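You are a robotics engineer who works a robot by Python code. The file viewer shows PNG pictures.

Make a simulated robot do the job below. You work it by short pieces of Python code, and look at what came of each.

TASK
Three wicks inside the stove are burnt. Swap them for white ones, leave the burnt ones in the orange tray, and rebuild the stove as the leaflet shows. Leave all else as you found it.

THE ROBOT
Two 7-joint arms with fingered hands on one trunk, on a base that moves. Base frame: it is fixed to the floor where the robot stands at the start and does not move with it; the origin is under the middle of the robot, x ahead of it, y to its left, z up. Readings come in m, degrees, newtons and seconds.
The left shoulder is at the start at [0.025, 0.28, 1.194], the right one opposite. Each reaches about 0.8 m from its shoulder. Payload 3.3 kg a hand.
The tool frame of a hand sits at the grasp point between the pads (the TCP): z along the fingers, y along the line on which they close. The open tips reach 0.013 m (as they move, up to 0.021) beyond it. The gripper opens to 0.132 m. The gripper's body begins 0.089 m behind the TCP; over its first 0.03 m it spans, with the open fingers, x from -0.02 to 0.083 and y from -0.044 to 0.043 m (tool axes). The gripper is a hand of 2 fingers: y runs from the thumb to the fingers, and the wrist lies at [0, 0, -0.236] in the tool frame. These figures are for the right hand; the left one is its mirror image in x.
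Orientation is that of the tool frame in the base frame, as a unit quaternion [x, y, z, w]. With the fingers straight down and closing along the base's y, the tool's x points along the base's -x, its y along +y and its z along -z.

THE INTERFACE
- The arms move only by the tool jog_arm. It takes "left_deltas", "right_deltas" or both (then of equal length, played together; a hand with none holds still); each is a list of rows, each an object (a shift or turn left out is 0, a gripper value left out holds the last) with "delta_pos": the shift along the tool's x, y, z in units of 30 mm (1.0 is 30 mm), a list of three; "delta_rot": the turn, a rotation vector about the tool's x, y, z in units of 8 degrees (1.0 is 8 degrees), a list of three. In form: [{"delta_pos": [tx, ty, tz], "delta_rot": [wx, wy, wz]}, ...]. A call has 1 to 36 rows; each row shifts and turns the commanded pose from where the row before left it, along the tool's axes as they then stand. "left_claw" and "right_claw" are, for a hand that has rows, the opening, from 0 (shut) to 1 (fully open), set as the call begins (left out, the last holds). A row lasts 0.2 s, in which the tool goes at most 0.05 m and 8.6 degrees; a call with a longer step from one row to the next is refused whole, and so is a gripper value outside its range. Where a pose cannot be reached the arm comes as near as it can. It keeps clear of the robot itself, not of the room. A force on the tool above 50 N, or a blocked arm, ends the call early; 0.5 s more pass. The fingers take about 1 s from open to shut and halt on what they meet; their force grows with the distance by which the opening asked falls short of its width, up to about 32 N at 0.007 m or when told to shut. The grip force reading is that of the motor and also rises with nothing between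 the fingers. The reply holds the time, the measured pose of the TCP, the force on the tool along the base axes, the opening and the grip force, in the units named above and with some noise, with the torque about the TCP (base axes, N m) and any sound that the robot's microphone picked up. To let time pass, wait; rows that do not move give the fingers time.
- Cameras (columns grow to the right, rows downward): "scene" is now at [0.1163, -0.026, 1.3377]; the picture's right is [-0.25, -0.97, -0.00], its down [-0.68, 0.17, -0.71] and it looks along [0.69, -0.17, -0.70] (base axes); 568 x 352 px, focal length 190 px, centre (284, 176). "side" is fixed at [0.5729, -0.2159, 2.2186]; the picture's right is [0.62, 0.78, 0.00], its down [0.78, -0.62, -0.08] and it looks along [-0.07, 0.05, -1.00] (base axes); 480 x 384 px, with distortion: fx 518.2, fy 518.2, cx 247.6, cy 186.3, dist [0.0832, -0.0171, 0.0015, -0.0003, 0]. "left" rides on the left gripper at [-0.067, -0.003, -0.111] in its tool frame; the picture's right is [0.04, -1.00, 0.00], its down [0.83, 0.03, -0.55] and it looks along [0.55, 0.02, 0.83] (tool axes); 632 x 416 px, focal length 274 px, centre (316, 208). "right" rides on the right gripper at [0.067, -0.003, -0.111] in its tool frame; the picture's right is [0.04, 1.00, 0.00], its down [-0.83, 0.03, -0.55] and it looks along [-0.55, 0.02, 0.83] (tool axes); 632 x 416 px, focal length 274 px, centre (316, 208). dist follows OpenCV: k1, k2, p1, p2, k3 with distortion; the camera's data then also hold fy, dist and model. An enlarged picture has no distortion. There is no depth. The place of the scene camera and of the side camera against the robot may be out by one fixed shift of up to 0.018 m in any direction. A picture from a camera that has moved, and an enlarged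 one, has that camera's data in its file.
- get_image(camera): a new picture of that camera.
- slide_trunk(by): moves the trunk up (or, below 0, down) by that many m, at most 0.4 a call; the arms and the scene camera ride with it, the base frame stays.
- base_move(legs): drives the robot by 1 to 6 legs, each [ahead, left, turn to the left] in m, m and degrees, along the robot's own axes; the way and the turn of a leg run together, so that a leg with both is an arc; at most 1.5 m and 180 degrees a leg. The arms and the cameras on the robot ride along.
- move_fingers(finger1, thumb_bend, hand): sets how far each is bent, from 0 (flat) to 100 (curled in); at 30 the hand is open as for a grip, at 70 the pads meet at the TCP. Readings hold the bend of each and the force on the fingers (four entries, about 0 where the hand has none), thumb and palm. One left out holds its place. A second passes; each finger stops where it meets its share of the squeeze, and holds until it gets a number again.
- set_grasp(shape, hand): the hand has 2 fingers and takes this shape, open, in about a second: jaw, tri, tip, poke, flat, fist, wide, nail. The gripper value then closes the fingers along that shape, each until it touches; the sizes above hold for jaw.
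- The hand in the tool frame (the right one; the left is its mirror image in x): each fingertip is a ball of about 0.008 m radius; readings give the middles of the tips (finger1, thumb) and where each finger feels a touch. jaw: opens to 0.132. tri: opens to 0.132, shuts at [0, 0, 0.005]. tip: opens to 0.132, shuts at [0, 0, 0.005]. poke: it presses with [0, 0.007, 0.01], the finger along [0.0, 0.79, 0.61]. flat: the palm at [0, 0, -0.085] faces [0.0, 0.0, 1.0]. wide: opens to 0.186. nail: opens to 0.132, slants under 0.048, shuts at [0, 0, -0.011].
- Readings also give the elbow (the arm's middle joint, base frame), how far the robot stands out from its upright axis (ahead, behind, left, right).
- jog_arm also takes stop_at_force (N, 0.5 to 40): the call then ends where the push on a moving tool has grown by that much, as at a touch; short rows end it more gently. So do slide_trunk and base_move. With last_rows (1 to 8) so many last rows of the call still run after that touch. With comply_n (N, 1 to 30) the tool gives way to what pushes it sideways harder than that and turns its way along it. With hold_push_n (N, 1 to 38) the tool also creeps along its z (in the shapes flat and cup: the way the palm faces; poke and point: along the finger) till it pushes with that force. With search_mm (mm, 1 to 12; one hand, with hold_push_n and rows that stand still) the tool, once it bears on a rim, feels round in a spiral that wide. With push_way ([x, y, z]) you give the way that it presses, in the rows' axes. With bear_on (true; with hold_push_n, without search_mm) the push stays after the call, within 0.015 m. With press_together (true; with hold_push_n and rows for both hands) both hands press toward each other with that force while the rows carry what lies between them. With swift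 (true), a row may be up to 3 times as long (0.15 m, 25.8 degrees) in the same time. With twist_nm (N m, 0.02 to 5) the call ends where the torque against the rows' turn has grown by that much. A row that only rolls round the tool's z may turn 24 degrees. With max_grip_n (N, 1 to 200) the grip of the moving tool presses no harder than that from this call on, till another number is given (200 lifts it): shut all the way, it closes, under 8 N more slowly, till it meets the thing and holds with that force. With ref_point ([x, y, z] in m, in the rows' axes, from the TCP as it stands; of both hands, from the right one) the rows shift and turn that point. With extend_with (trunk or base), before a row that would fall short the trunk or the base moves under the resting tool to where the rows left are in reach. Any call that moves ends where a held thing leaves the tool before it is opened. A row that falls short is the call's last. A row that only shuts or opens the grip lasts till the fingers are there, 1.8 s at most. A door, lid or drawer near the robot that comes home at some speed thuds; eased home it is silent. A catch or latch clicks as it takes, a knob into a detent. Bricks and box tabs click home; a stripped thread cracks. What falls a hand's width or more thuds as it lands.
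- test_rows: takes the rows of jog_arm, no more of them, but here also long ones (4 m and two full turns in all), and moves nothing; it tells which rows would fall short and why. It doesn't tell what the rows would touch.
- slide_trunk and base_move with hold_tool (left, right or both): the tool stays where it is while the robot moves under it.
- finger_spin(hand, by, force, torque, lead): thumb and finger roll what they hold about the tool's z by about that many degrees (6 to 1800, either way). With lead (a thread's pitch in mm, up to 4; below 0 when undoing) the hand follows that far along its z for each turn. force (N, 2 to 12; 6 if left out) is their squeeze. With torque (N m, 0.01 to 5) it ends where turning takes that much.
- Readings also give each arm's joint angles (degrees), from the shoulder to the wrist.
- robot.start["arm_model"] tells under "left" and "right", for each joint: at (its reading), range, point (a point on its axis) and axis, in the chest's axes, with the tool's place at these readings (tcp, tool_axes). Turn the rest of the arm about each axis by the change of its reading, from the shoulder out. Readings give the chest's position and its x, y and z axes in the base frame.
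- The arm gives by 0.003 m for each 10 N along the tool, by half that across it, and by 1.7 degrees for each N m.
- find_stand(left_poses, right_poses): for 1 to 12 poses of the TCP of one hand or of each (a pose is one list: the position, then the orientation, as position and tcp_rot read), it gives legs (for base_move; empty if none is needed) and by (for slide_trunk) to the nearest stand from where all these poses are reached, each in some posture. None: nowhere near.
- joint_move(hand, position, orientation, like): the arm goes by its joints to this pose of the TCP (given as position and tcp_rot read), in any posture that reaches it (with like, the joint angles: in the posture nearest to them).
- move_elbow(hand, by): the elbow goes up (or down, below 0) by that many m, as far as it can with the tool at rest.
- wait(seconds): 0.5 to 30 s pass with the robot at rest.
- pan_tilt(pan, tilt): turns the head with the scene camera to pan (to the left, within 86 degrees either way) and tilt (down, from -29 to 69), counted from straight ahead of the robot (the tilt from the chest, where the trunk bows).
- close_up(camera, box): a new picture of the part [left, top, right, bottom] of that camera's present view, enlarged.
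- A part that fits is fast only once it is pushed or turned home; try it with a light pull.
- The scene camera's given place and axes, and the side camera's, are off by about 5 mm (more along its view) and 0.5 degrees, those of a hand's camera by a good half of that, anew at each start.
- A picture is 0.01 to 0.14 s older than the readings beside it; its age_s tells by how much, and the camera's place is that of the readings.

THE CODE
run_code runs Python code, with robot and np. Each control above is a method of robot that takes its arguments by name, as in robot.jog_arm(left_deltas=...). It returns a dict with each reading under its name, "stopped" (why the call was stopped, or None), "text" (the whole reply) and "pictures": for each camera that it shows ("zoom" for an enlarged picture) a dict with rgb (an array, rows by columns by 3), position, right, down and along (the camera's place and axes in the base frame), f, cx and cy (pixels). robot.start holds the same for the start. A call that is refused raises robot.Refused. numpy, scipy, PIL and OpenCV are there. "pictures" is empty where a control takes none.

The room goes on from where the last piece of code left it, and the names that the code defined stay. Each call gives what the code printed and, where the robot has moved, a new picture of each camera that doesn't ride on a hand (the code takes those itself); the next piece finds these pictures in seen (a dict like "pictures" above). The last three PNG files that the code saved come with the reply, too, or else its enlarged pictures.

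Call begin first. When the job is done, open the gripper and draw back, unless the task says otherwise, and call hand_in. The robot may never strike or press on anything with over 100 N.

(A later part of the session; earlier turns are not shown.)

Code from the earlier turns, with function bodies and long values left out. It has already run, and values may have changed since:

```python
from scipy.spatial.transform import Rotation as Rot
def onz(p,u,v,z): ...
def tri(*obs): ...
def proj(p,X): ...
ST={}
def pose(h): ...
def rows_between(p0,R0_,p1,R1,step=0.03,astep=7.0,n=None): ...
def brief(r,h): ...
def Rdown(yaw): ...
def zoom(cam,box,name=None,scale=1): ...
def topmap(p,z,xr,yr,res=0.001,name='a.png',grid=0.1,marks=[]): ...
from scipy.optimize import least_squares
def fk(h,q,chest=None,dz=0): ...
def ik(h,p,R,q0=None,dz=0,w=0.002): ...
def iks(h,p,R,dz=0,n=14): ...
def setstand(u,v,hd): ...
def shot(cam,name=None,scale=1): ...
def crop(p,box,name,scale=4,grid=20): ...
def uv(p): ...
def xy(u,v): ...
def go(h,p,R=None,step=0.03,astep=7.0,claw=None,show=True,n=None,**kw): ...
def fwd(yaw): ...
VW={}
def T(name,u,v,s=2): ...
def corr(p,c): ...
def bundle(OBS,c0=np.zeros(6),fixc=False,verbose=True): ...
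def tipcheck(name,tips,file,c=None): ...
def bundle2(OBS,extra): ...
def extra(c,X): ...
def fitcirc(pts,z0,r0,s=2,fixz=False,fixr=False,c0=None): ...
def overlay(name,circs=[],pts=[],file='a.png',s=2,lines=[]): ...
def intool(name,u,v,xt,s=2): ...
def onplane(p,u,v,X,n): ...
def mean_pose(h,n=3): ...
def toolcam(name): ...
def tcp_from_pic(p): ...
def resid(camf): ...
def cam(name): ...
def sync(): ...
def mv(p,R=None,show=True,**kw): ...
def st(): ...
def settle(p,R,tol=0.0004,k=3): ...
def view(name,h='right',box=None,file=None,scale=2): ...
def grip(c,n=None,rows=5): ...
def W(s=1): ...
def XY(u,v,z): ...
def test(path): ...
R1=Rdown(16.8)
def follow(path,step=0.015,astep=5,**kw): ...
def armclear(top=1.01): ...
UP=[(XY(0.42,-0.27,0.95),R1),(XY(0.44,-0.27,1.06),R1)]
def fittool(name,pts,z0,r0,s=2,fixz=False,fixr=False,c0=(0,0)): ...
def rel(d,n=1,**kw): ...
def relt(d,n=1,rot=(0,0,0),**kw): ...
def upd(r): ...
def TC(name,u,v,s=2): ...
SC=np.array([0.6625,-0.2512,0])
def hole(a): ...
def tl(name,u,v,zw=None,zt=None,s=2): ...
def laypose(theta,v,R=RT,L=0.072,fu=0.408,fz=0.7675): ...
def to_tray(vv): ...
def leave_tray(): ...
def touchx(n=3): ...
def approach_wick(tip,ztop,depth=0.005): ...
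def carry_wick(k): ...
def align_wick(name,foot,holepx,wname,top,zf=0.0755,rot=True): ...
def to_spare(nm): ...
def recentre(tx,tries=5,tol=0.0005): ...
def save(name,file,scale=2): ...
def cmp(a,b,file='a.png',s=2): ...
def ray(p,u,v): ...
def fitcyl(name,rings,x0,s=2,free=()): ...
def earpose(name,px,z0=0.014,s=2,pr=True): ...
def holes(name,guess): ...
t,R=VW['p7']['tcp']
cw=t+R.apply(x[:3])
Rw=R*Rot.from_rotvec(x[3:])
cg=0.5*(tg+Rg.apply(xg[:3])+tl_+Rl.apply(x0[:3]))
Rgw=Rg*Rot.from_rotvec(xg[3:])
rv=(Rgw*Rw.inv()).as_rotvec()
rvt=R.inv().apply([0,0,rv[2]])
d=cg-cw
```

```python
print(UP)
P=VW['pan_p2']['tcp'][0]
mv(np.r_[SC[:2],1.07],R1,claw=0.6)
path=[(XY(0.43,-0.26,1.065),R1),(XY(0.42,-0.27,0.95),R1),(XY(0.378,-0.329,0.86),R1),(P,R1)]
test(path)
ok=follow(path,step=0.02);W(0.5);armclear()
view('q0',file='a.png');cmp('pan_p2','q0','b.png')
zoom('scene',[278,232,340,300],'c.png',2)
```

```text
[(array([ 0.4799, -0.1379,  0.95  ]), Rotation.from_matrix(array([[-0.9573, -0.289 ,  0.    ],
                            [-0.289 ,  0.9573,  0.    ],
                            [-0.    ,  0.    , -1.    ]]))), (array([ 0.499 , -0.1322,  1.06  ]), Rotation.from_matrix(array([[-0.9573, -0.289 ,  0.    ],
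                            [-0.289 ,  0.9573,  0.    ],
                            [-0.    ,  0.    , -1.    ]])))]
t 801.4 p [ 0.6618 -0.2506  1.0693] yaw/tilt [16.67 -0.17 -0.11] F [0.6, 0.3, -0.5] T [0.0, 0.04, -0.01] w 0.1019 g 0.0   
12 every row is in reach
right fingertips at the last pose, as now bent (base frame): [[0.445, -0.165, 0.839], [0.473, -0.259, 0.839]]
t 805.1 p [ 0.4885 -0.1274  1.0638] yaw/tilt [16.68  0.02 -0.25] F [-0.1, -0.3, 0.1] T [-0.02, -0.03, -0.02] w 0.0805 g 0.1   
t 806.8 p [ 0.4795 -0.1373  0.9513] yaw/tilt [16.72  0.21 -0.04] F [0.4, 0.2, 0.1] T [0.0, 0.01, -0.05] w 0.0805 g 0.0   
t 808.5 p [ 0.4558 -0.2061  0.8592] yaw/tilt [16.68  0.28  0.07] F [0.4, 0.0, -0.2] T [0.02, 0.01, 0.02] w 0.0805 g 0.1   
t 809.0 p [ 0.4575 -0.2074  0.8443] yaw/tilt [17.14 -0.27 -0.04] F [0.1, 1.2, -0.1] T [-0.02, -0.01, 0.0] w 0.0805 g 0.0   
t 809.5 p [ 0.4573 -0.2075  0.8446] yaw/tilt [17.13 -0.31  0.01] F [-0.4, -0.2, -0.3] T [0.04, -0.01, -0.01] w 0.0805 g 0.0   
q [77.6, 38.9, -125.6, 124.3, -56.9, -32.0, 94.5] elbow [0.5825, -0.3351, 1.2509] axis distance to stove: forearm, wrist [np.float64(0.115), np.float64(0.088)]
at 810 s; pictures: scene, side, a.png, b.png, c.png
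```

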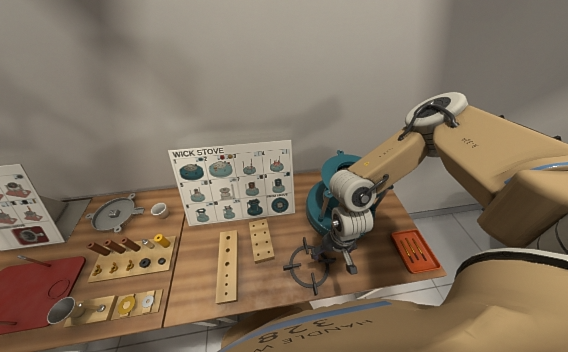

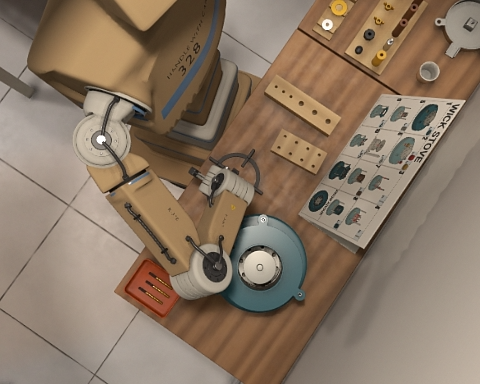

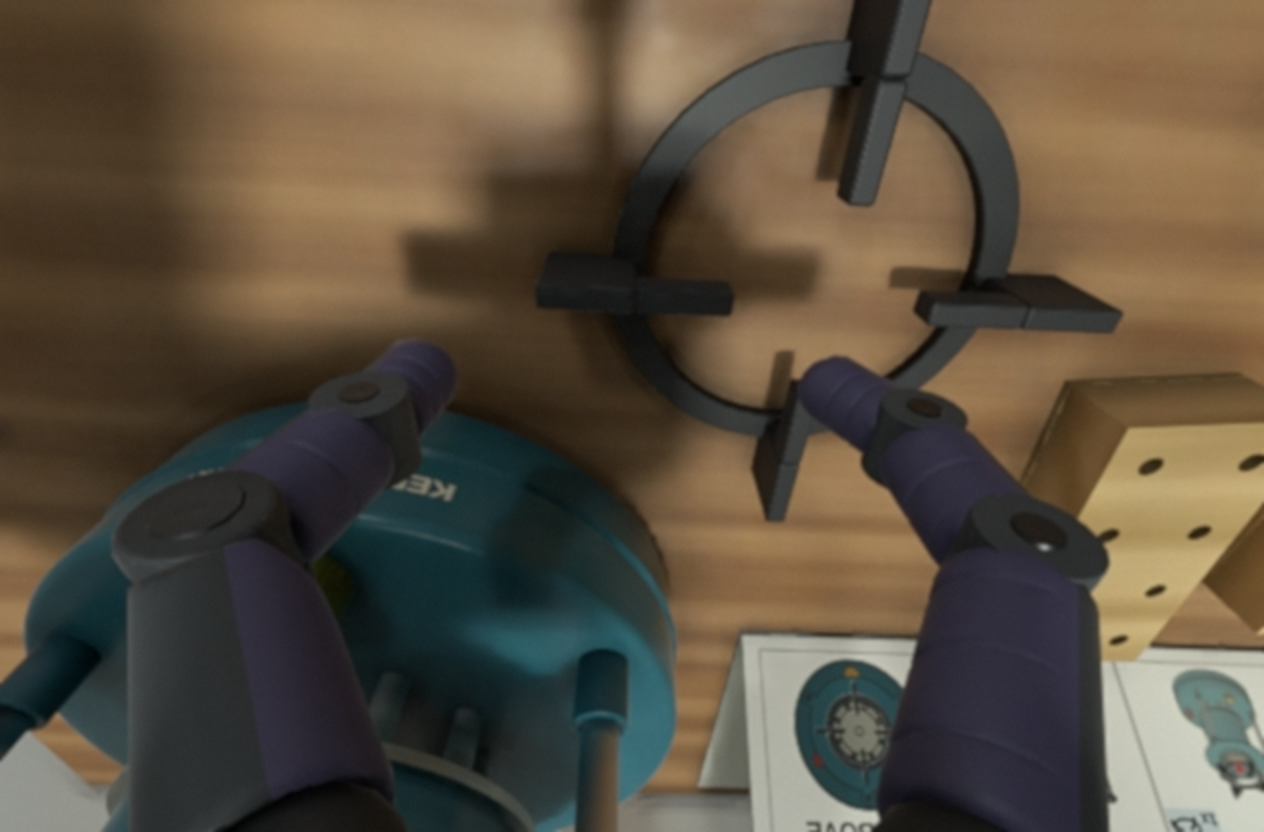

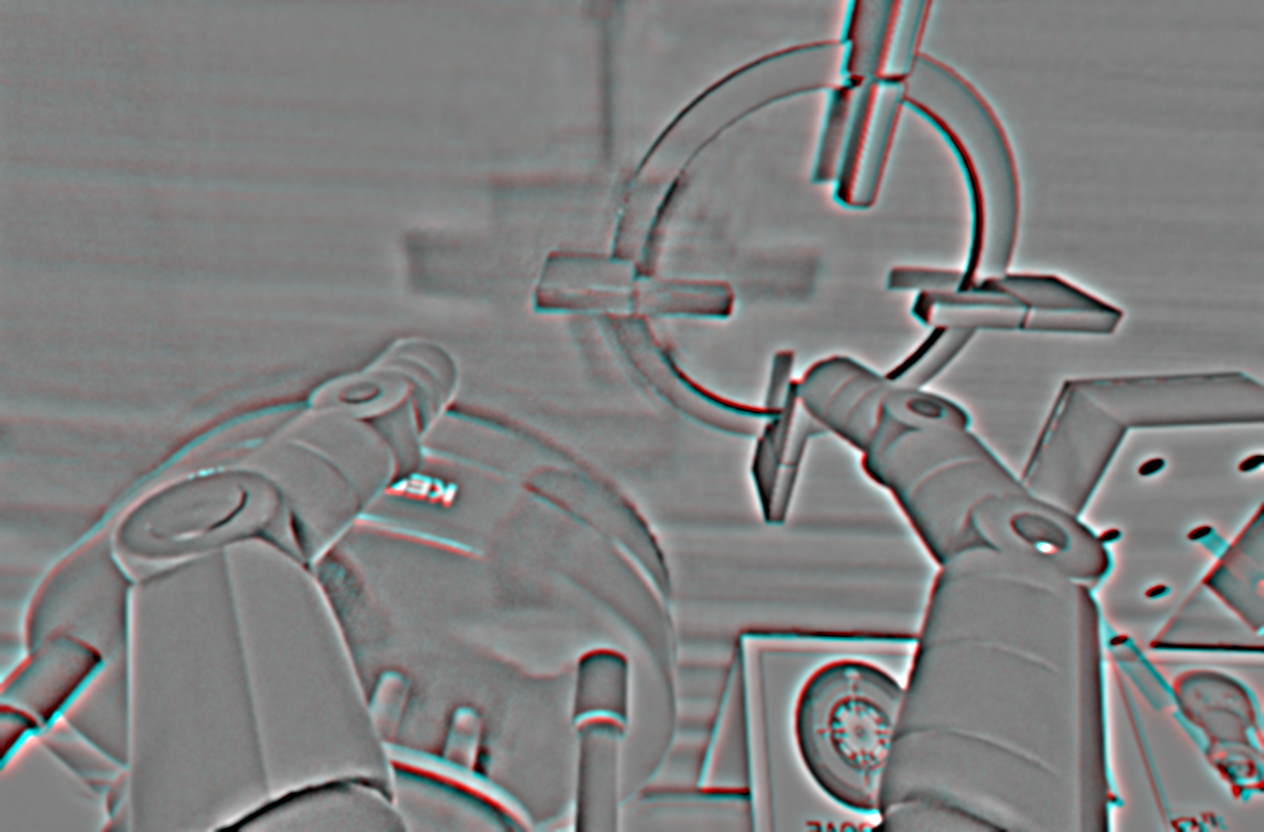

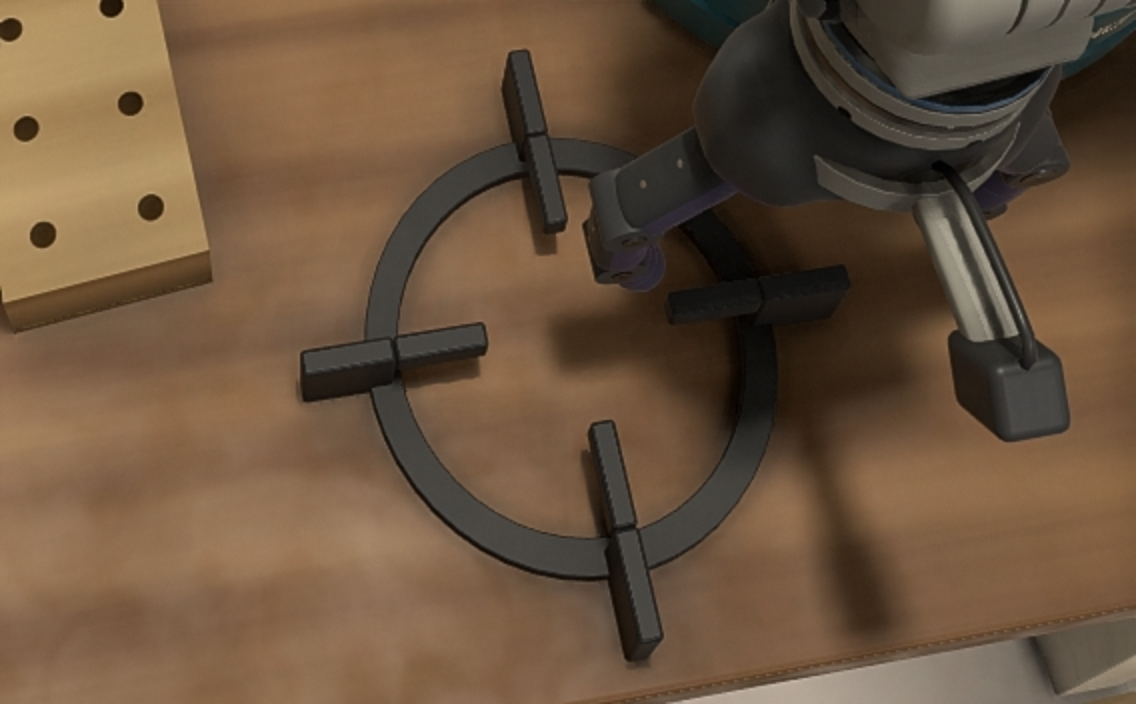

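```python
RP=[0.030,0.059,0.089]
DIRS={'g':(0,-1),'o':(0,1),'n':(1,0),'f':(-1,0)}
def panpose(name,pts,x0=(0,0.059,0.0,0,0,0),s=2,freer=False,zfix=None):
    pc=toolcam(name)
    def f(x):
        rr=x[6:9] if freer else RP
        X=np.array([[DIRS[k[0]][0]*rr[int(k[1])],DIRS[k[0]][1]*rr[int(k[1])],0] for k in pts])
        X=Rot.from_rotvec(x[3:6]).apply(X)+x[:3]
        res=(np.array([s*proj(pc,q) for q in X])-np.array(list(pts.values()),float)).ravel()
        return np.r_[res,(x[2]-zfix)*1e5] if zfix is not None else res
    x0=np.r_[x0,RP] if freer else np.array(x0,float)
    o=least_squares(f,x0,x_scale=([1e-3]*3+[1e-2]*3+[1e-3]*3)[:len(x0)]);t,R=VW[name]['tcp']
    Rw=R*Rot.from_rotvec(o.x[3:6])
    print(name,'c mm',np.round(o.x[:3]*1000,1),'rot',np.round(np.degrees(o.x[3:6]),2),'r',o.x[6:],'rms px %.1f'%np.sqrt(np.mean(o.fun**2)),'| world',t+R.apply(o.x[:3]),np.round((Rw*Rdown(0).inv()).as_euler('ZYX',degrees=True),2))
    return o.x
Q0={'g2':(538,300),'g1':(637,303),'g0':(731,306),'o0':(931,317),'o1':(1026,320),'o2':(1118,323),'n0':(860,204),'n1':(894,79),'f1':(789,464),'f2':(775,519)}
x=panpose('q0',Q0,(0,0.059,0.048,0,0,0))
x=panpose('q0',Q0,(0,0.059,0.048,0,0,0),freer=True,zfix=0.8446-0.796)
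QG={'g2':(505,389),'g1':(633,394),'o0':(1028,407),'o1':(1160,411),'n0':(953,267),'n1':(1012,92),'f1':(831,581),'f2':(812,639)}
panpose('pan_g',QG);panpose('pan_g',QG,freer=True,zfix=-0.0017)
QL={'g2':(505,389),'g1':(634,390),'g0':(757,391),'o0':(1014,389),'o1':(1141,391),'o2':(1250,393),'n0':(943,260),'n1':(995,90),'f1':(828,573),'f2':(812,632)}
panpose('pan_l',QL)
```

```text
q0 c mm [ 1.7 61.2 49.5] rot [0.03 1.15 0.29] r [] rms px 1.7 | world [ 0.4379 -0.1494  0.7951] [16.84  0.83 -0.02]
q0 c mm [ 1.9 60.7 48.6] rot [-0.23  1.18  0.21] r [0.0304 0.0591 0.0876] rms px 1.0 | world [ 0.4379 -0.1499  0.796 ] [16.93  0.87  0.24]
pan_g c mm [ 1.6 60.5 -1.8] rot [-0.19  0.25 -0.04] r [] rms px 3.0 | world [ 0.6616 -0.2499  1.0287] [16.82  0.11 -0.17]
pan_g c mm [ 1.3 60.4 -1.7] rot [ 0.33 -0.08  0.22] r [0.0304 0.0597 0.0874] rms px 1.8 | world [ 0.6619 -0.25    1.0286] [16.55 -0.22 -0.68]
pan_l c mm [ 1.9 60.5  2.3] rot [ 2.79 -0.69 -0.21] r [] rms px 3.5 | world [ 0.662  -0.2507  1.0513] [16.84 -0.85 -3.04]
at 810 s; pictures: none, as the robot has not moved
```

```python
RP=[0.0304,0.0594,0.0875]
t,R=VW['q0']['tcp']
Rp=Rdown(16.85)
RT=Rp*Rot.from_rotvec(np.radians([-9.5,0,0]))
finw=t+R.apply([0.0015,0.0607-0.059,0.0486]);finw[2]=0.796
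GT=finw+[0,0,-0.0135]-RT.apply([0,0,0.005]);print(finw,GT)
test([(GT+[0,0,0.03],RT),(GT,RT)])
r=mv(GT+[0,0,0.034],RT,step=0.008,astep=3,stop_at_force=3);W(0.5);armclear()
BF=[200,110,432,263]
view('q1',file='a.png');view('q1z',box=BF,file='b.png')
```

```text
[ 0.4556 -0.2062  0.796 ] [ 0.4559 -0.207   0.7874]
3 every row is in reach
right fingertips at the last pose, as now bent (base frame): [[0.442, -0.161, 0.79], [0.469, -0.252, 0.774]]
t 810.9 p [ 0.4554 -0.2069  0.8215] yaw/tilt [16.71  0.1   9.47] F [0.1, 0.0, 0.0] T [-0.02, -0.01, -0.01] w 0.0805 g 0.0   
t 811.5 p [ 0.4553 -0.2069  0.8215] yaw/tilt [16.68  0.11  9.52] F [0.6, 0.1, -0.8] T [0.01, -0.05, -0.02] w 0.0805 g 0.1   
q [67.7, 52.0, -121.0, 120.8, -40.3, -32.6, 69.7] elbow [0.5617, -0.4072, 1.2308] axis distance to stove: forearm, wrist [np.float64(0.088), np.float64(0.077)]
at 811 s; pictures: scene, side, a.png, b.png
```

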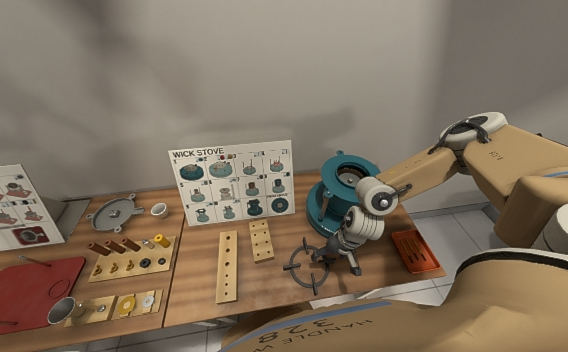

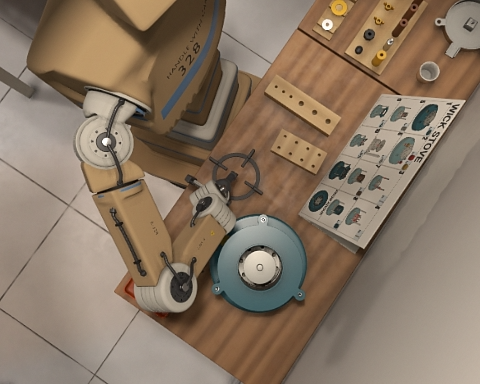

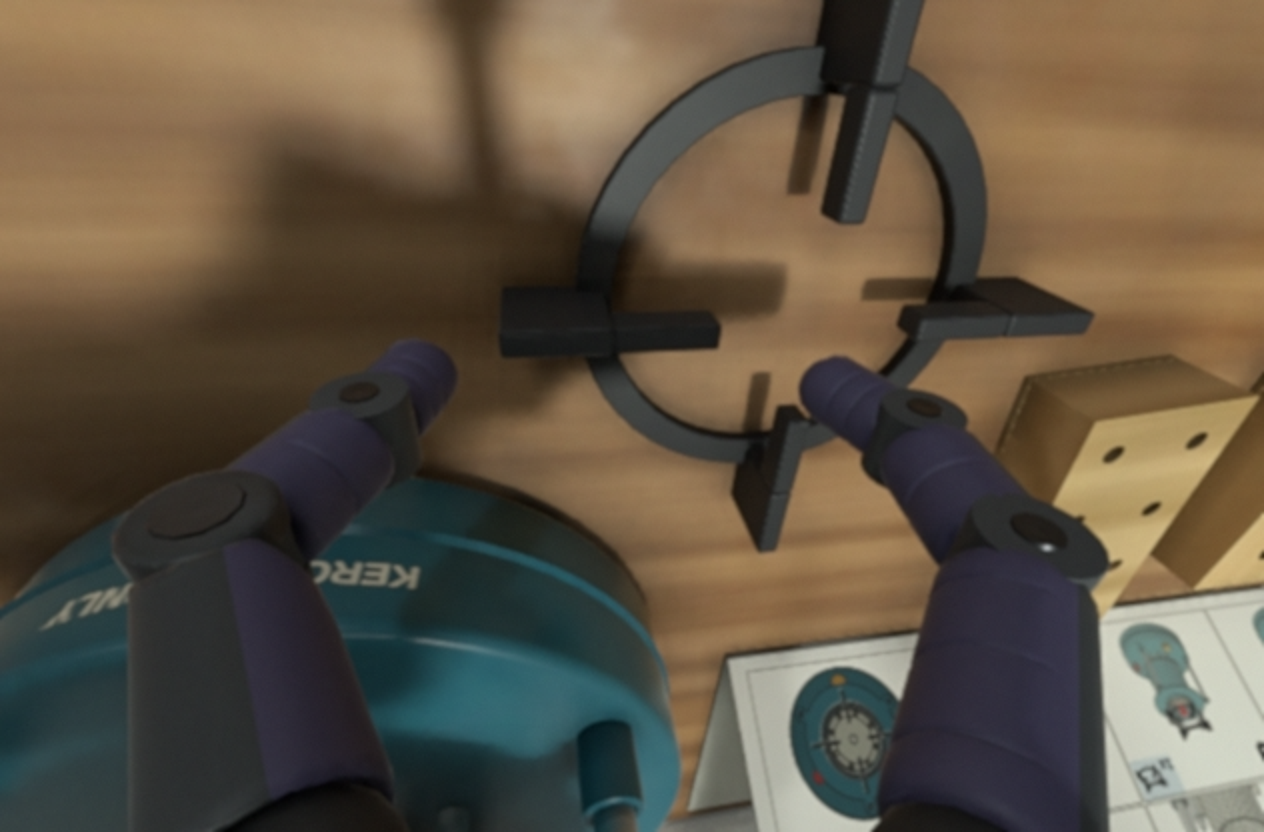

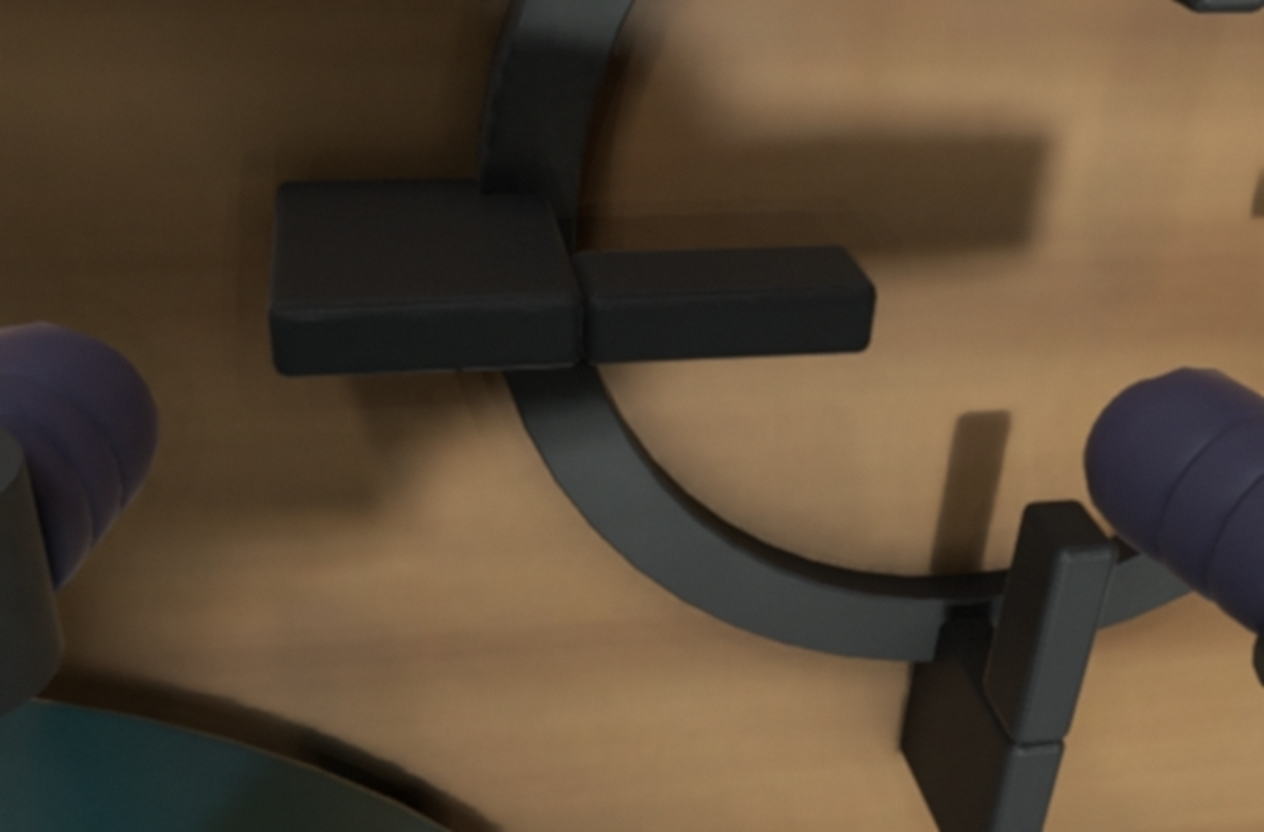

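```python
PINS=[np.array(q) for q in [(0.5817,-0.1761),(0.6382,-0.3608),(0.7702,-0.2194)]]
def clear2(dz=0):
    q=ST['right_joint angles'];p,R,pts=fk('right',q)
    for nm,A,B in [('forearm',pts[3],pts[5]),('wrist',pts[5],p+R.apply([0,0,-0.12]))]:
        X=np.array([A+(B-A)*s for s in np.linspace(0,1,40)])+[0,0,dz]
        d=np.hypot(np.maximum(0,np.linalg.norm(X[:,:2]-SC[:2],axis=1)-0.098),np.maximum(0,X[:,2]-0.996))
        e=[np.hypot(np.maximum(0,np.linalg.norm(X[:,:2]-P_,axis=1)-0.011),np.maximum(0,X[:,2]-1.005)).min() for P_ in PINS[:2]]
        print(nm,'plate %.3f'%d.min(),'ears',np.round(e,3))
    print('elbow',pts[3],'wrist',pts[5])
clear2();clear2(-0.034)
Q1={'g2':(501,344),'g1':(612,340),'g0':(719,336),'o0':(917,328),'o1':(1006,325),'o2':(1088,322),'n0':(849,222),'n1':(884,88),'f1':(780,494),'f2':(767,549)}
x=panpose('q1',Q1,(0,0.059,0.03,0.16,0,0))
def onplane(name,u,v,zw,s=2):
    t,R=VW[name]['tcp'];o,d=ray(toolcam(name),u/s,v/s);dn=R.inv().apply([0,0,-1]);return o+d*((t[2]-zw)-o@dn)/(d@dn)
for q in [(272,310),(277,376),(876,290),(869,351),(280,183),(842,246)]: print(q,onplane('q1z',*q,0.796))
print(VW['q1z']['tcp'][1].inv().apply([0,0,-1]))
zoom('scene',[310,150,420,270],'a.png',2);zoom('side',[150,190,300,320],'b.png',2)
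```

```text
forearm plate 0.118 ears [0.136 0.181]
wrist plate 0.104 ears [0.122 0.204]
elbow [ 0.5602 -0.4072  1.2313] wrist [ 0.4636 -0.2438  1.057 ]
forearm plate 0.102 ears [0.126 0.16 ]
wrist plate 0.102 ears [0.122 0.2  ]
elbow [ 0.5602 -0.4072  1.2313] wrist [ 0.4636 -0.2438  1.057 ]
q1 c mm [ 0.5 54.1 35.9] rot [ 9.31  0.08 -0.05] r [] rms px 1.0 | world [ 0.4377 -0.1502  0.795 ] [16.74  0.19  0.21]
(272, 310) [ 0.0039 -0.0324  0.0204]
(277, 376) [-0.0029 -0.0326  0.0204]
(876, 290) [0.0038 0.0247 0.03  ]
(869, 351) [-0.0028  0.0249  0.03  ]
(280, 183) [ 0.016  -0.0307  0.0207]
(842, 246) [0.0086 0.0207 0.0293]
[-0.002  -0.1653  0.9862]
at 811 s; pictures: a.png, b.png
```

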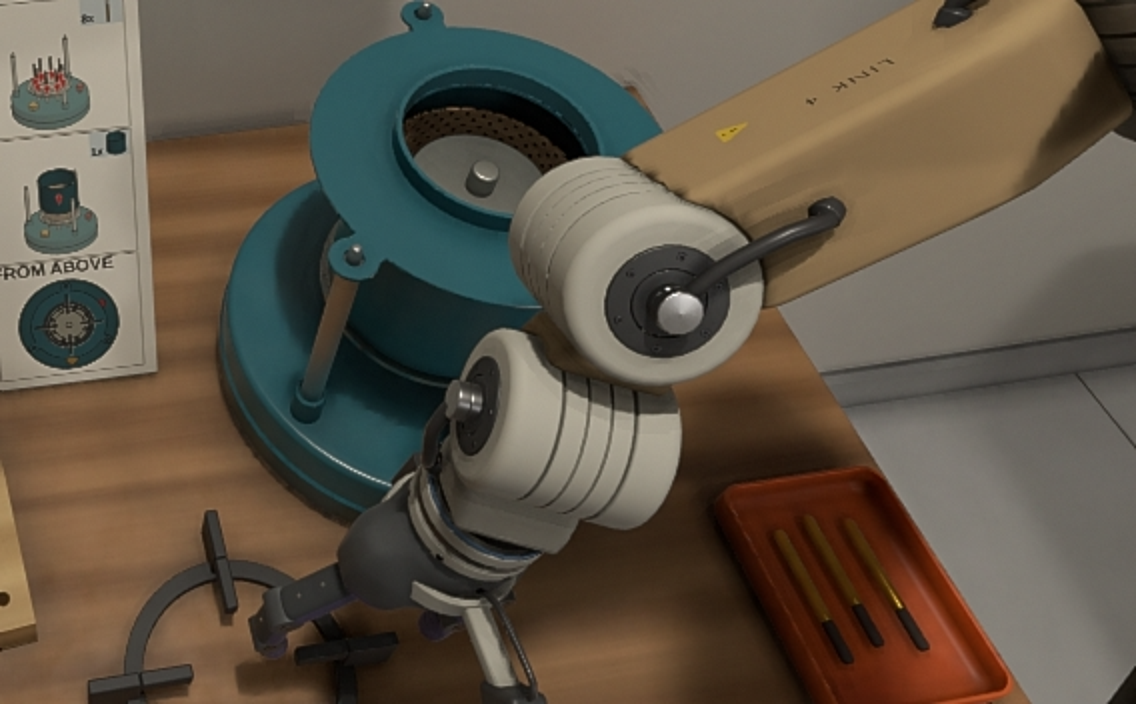

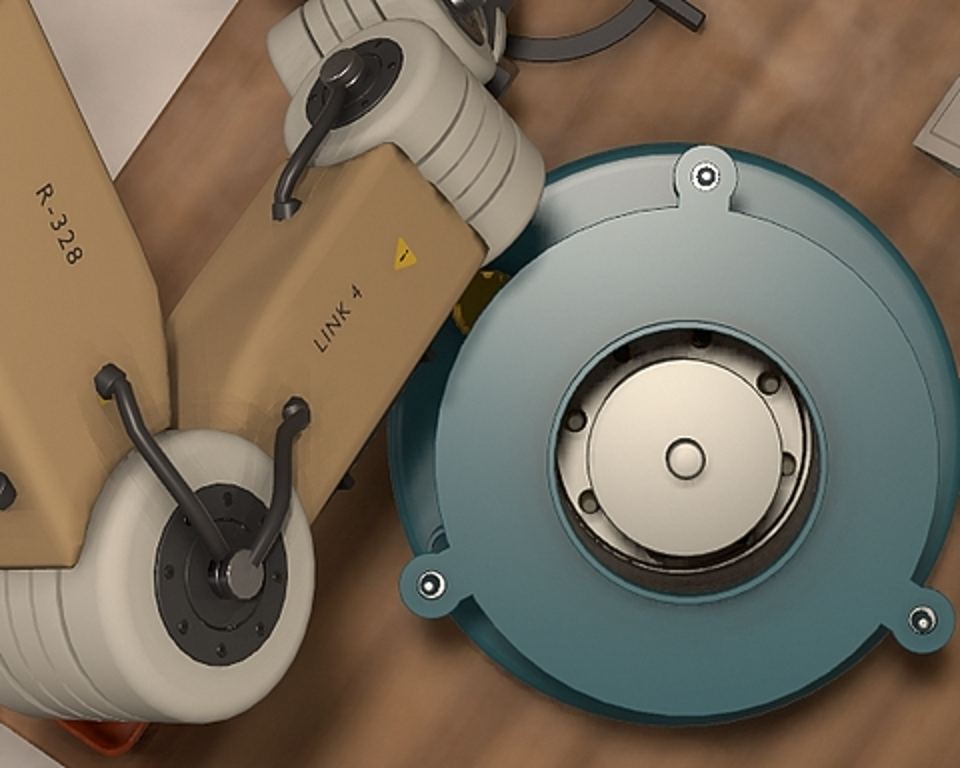

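```python
t,R=sync();dx=R.apply([0.0006,0,0])
r=rel(dx+[0,0,-0.018],6,stop_at_force=2.5);clear2()
if not r['stopped']: r=rel([0,0,-0.016],6,stop_at_force=2.5);clear2()
W(0.5)
view('q2',file='a.png');view('q2z',box=BF,file='b.png');zoom('side',[150,190,300,320],'c.png',2)
```

```text
t 813.0 p [ 0.4556 -0.2076  0.804 ] yaw/tilt [16.76  0.04  9.47] F [-0.4, 0.0, 0.3] T [0.0, 0.0, 0.02] w 0.0805 g 0.1   
forearm plate 0.109 ears [0.13  0.173]
wrist plate 0.103 ears [0.122 0.202]
elbow [ 0.5571 -0.4047  1.2203] wrist [ 0.4637 -0.2442  1.0388]
t 814.5 p [ 0.4552 -0.2062  0.7886] yaw/tilt [16.68  0.12  9.55] F [-0.3, 0.7, -0.8] T [0.03, 0.0, 0.01] w 0.0805 g 0.0   
forearm plate 0.103 ears [0.127 0.166]
wrist plate 0.102 ears [0.122 0.2  ]
elbow [ 0.5543 -0.4015  1.2106] wrist [ 0.4635 -0.2439  1.0231]
t 815.1 p [ 0.4553 -0.2062  0.7888] yaw/tilt [16.66  0.08  9.57] F [-0.2, -0.7, -0.2] T [-0.01, -0.01, 0.0] w 0.0805 g 0.1
at 815 s; pictures: scene, side, a.png, b.png, c.png
```

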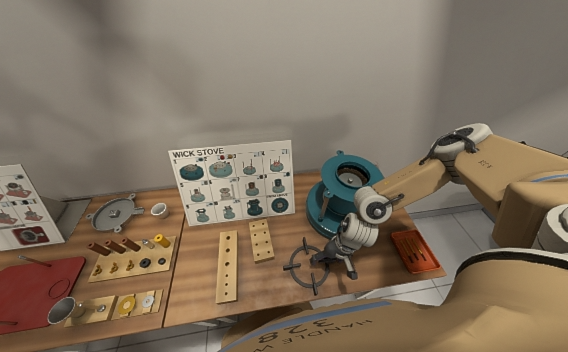

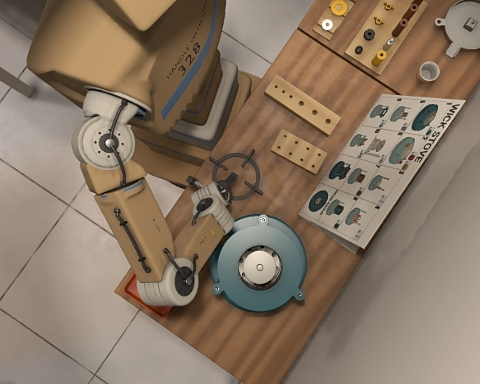

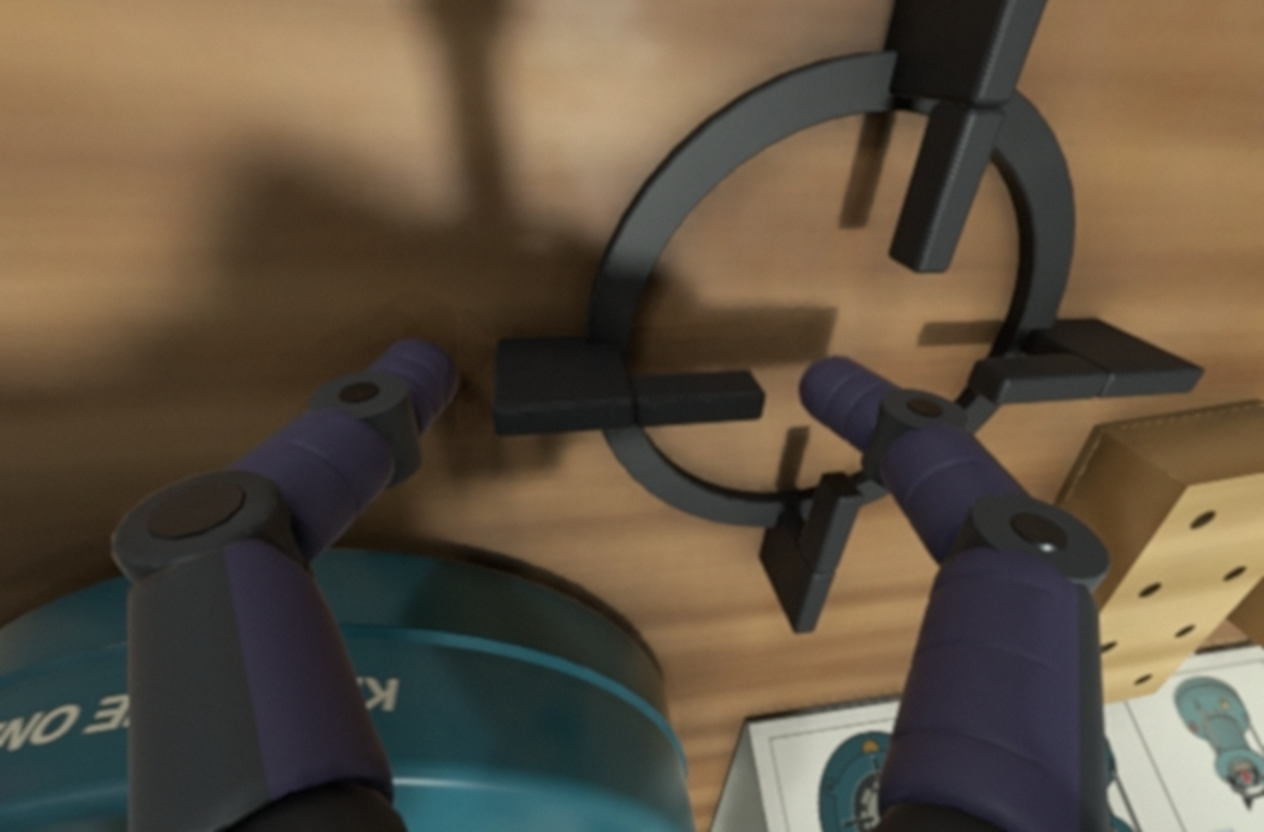

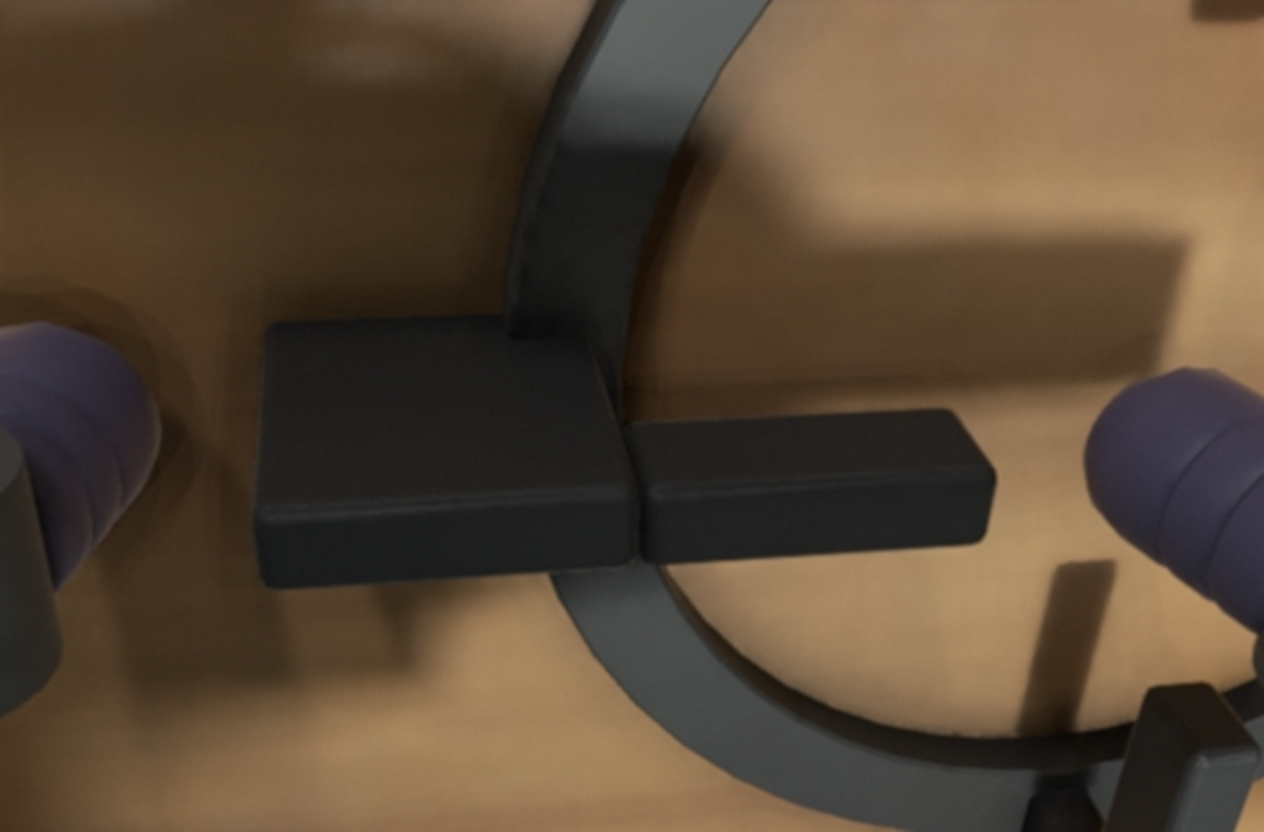

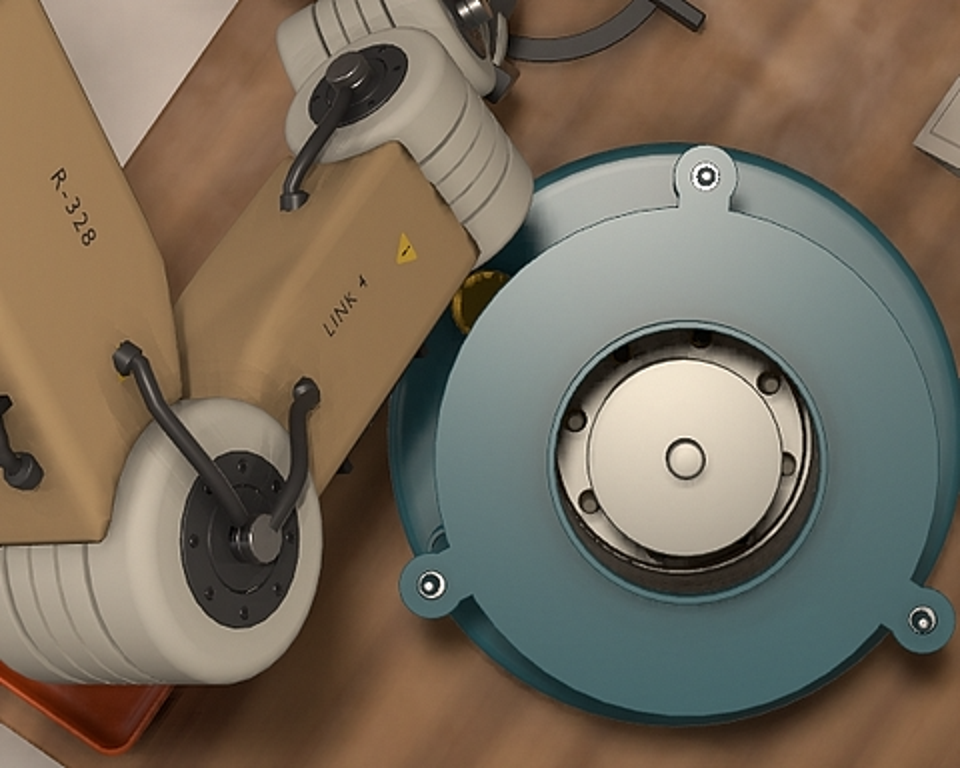

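```python
Q2={'g2':(496,419),'g1':(636,413),'g0':(764,405),'o0':(1003,392),'o1':(1108,386),'o2':(1201,380),'n0':(933,270),'n1':(988,107),'f1':(823,575),'f2':(804,631)}
x=panpose('q2',Q2,(0,0.059,0.0,0.16,0,0))
Rm=Rot.from_rotvec(x[3:6])
print('inner end',x[:3]+Rm.apply([0,-RP[0],0]),'outer end',x[:3]+Rm.apply([0,-RP[2],0]))
t,R=VW['q2z']['tcp'];zw=t[2]-(x[:3]@R.inv().apply([0,0,-1]));print(zw)
for q in [(254,510),(263,588),(997,468),(987,543)]: print(q,onplane('q2z',*q,zw))
# bar height from its lower near edge
o,d=ray(toolcam('q2z'),950/2,409/2);X=o+d*((onplane('q2z',997,468,zw)[0])-o[0])/d[0];print('lower corner',X,'height',(X-onplane('q2z',997,468,zw))@R.inv().apply([0,0,-1]))
```

```text
q2 c mm [-0.4 59.7  2.3] rot [ 8.83 -0.01 -0.06] r [] rms px 1.8 | world [ 0.4387 -0.1493  0.7964] [16.72  0.07  0.74]
inner end [-0.0004  0.0297 -0.0024] outer end [-0.0005 -0.0267 -0.0111]
0.7964067295777509
(254, 510) [ 0.0033 -0.0274 -0.0124]
(263, 588) [-0.0037 -0.0274 -0.0124]
(997, 468) [ 0.0033  0.03   -0.0027]
(987, 543) [-0.004   0.0304 -0.0026]
lower corner [0.0033 0.0279 0.0069] height 0.009848531942014136
at 815 s; pictures: none, as the robot has not moved
```

```python
grip(0,25,5);touchx(1)
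view('q3')
r=rel([0,0,0.015],5)
view('q4');print(ST.get('right_touch'))
for i in range(3):
    rows=[{'delta_pos':[0,0,-0.15]}]*4+[{'delta_pos':[0,0,0.15]}]*4
    r=upd(robot.jog_arm(right_deltas=rows));print(ST['clock'],ST.get('right_touch'),ST['right_gripper_width'])
    if r['stopped']: break
view('q5',file='a.png');cmp('q3','q4','b.png');cmp('q4','q5','c.png');sync();st()
```

```text
t 817.4 p [ 0.4554 -0.2078  0.7857] yaw/tilt [16.72  0.09  9.25] F [0.3, 0.9, -0.2] T [-0.09, -0.02, 0.0] w 0.0539 g 25.4   
[[0.0004, 0.0333, 0.0051], [-0.0003, -0.0358, 0.0042]] [24.2, 0.0, 0.1, 0.0, 24.2, 0.0]
touch mean [-0.0009  0.0301  0.0039 -0.0001 -0.0302  0.005 ] x [-0.0009 -0.0001] w 0.0539 g 25.2
t 819.4 p [ 0.4555 -0.2084  0.802 ] yaw/tilt [16.83 -0.08  9.6 ] F [0.4, 0.2, -5.4] T [-0.25, -0.06, -0.02] w 0.0538 g 25.3   
[[-0.0002, 0.0296, 0.0037], [0.0006, -0.0308, 0.005]]
821.3 [[0.0002, 0.0305, 0.0038], [-0.0002, -0.0321, 0.0056]] 0.0538
823.3 [[-0.0005, 0.0307, 0.0042], [-0.0004, -0.0304, 0.0053]] 0.0538
825.2 [[0.001, 0.0303, 0.0042], [0.0005, -0.0309, 0.0054]] 0.0538
t 825.2 p [ 0.4547 -0.2061  0.8036] yaw/tilt [16.85 -0.02  9.64] F [0.4, 0.5, -4.7] T [-0.24, -0.07, 0.03] w 0.0538 g 25.1
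at 825 s; pictures: scene, side, a.png, b.png, c.png
```

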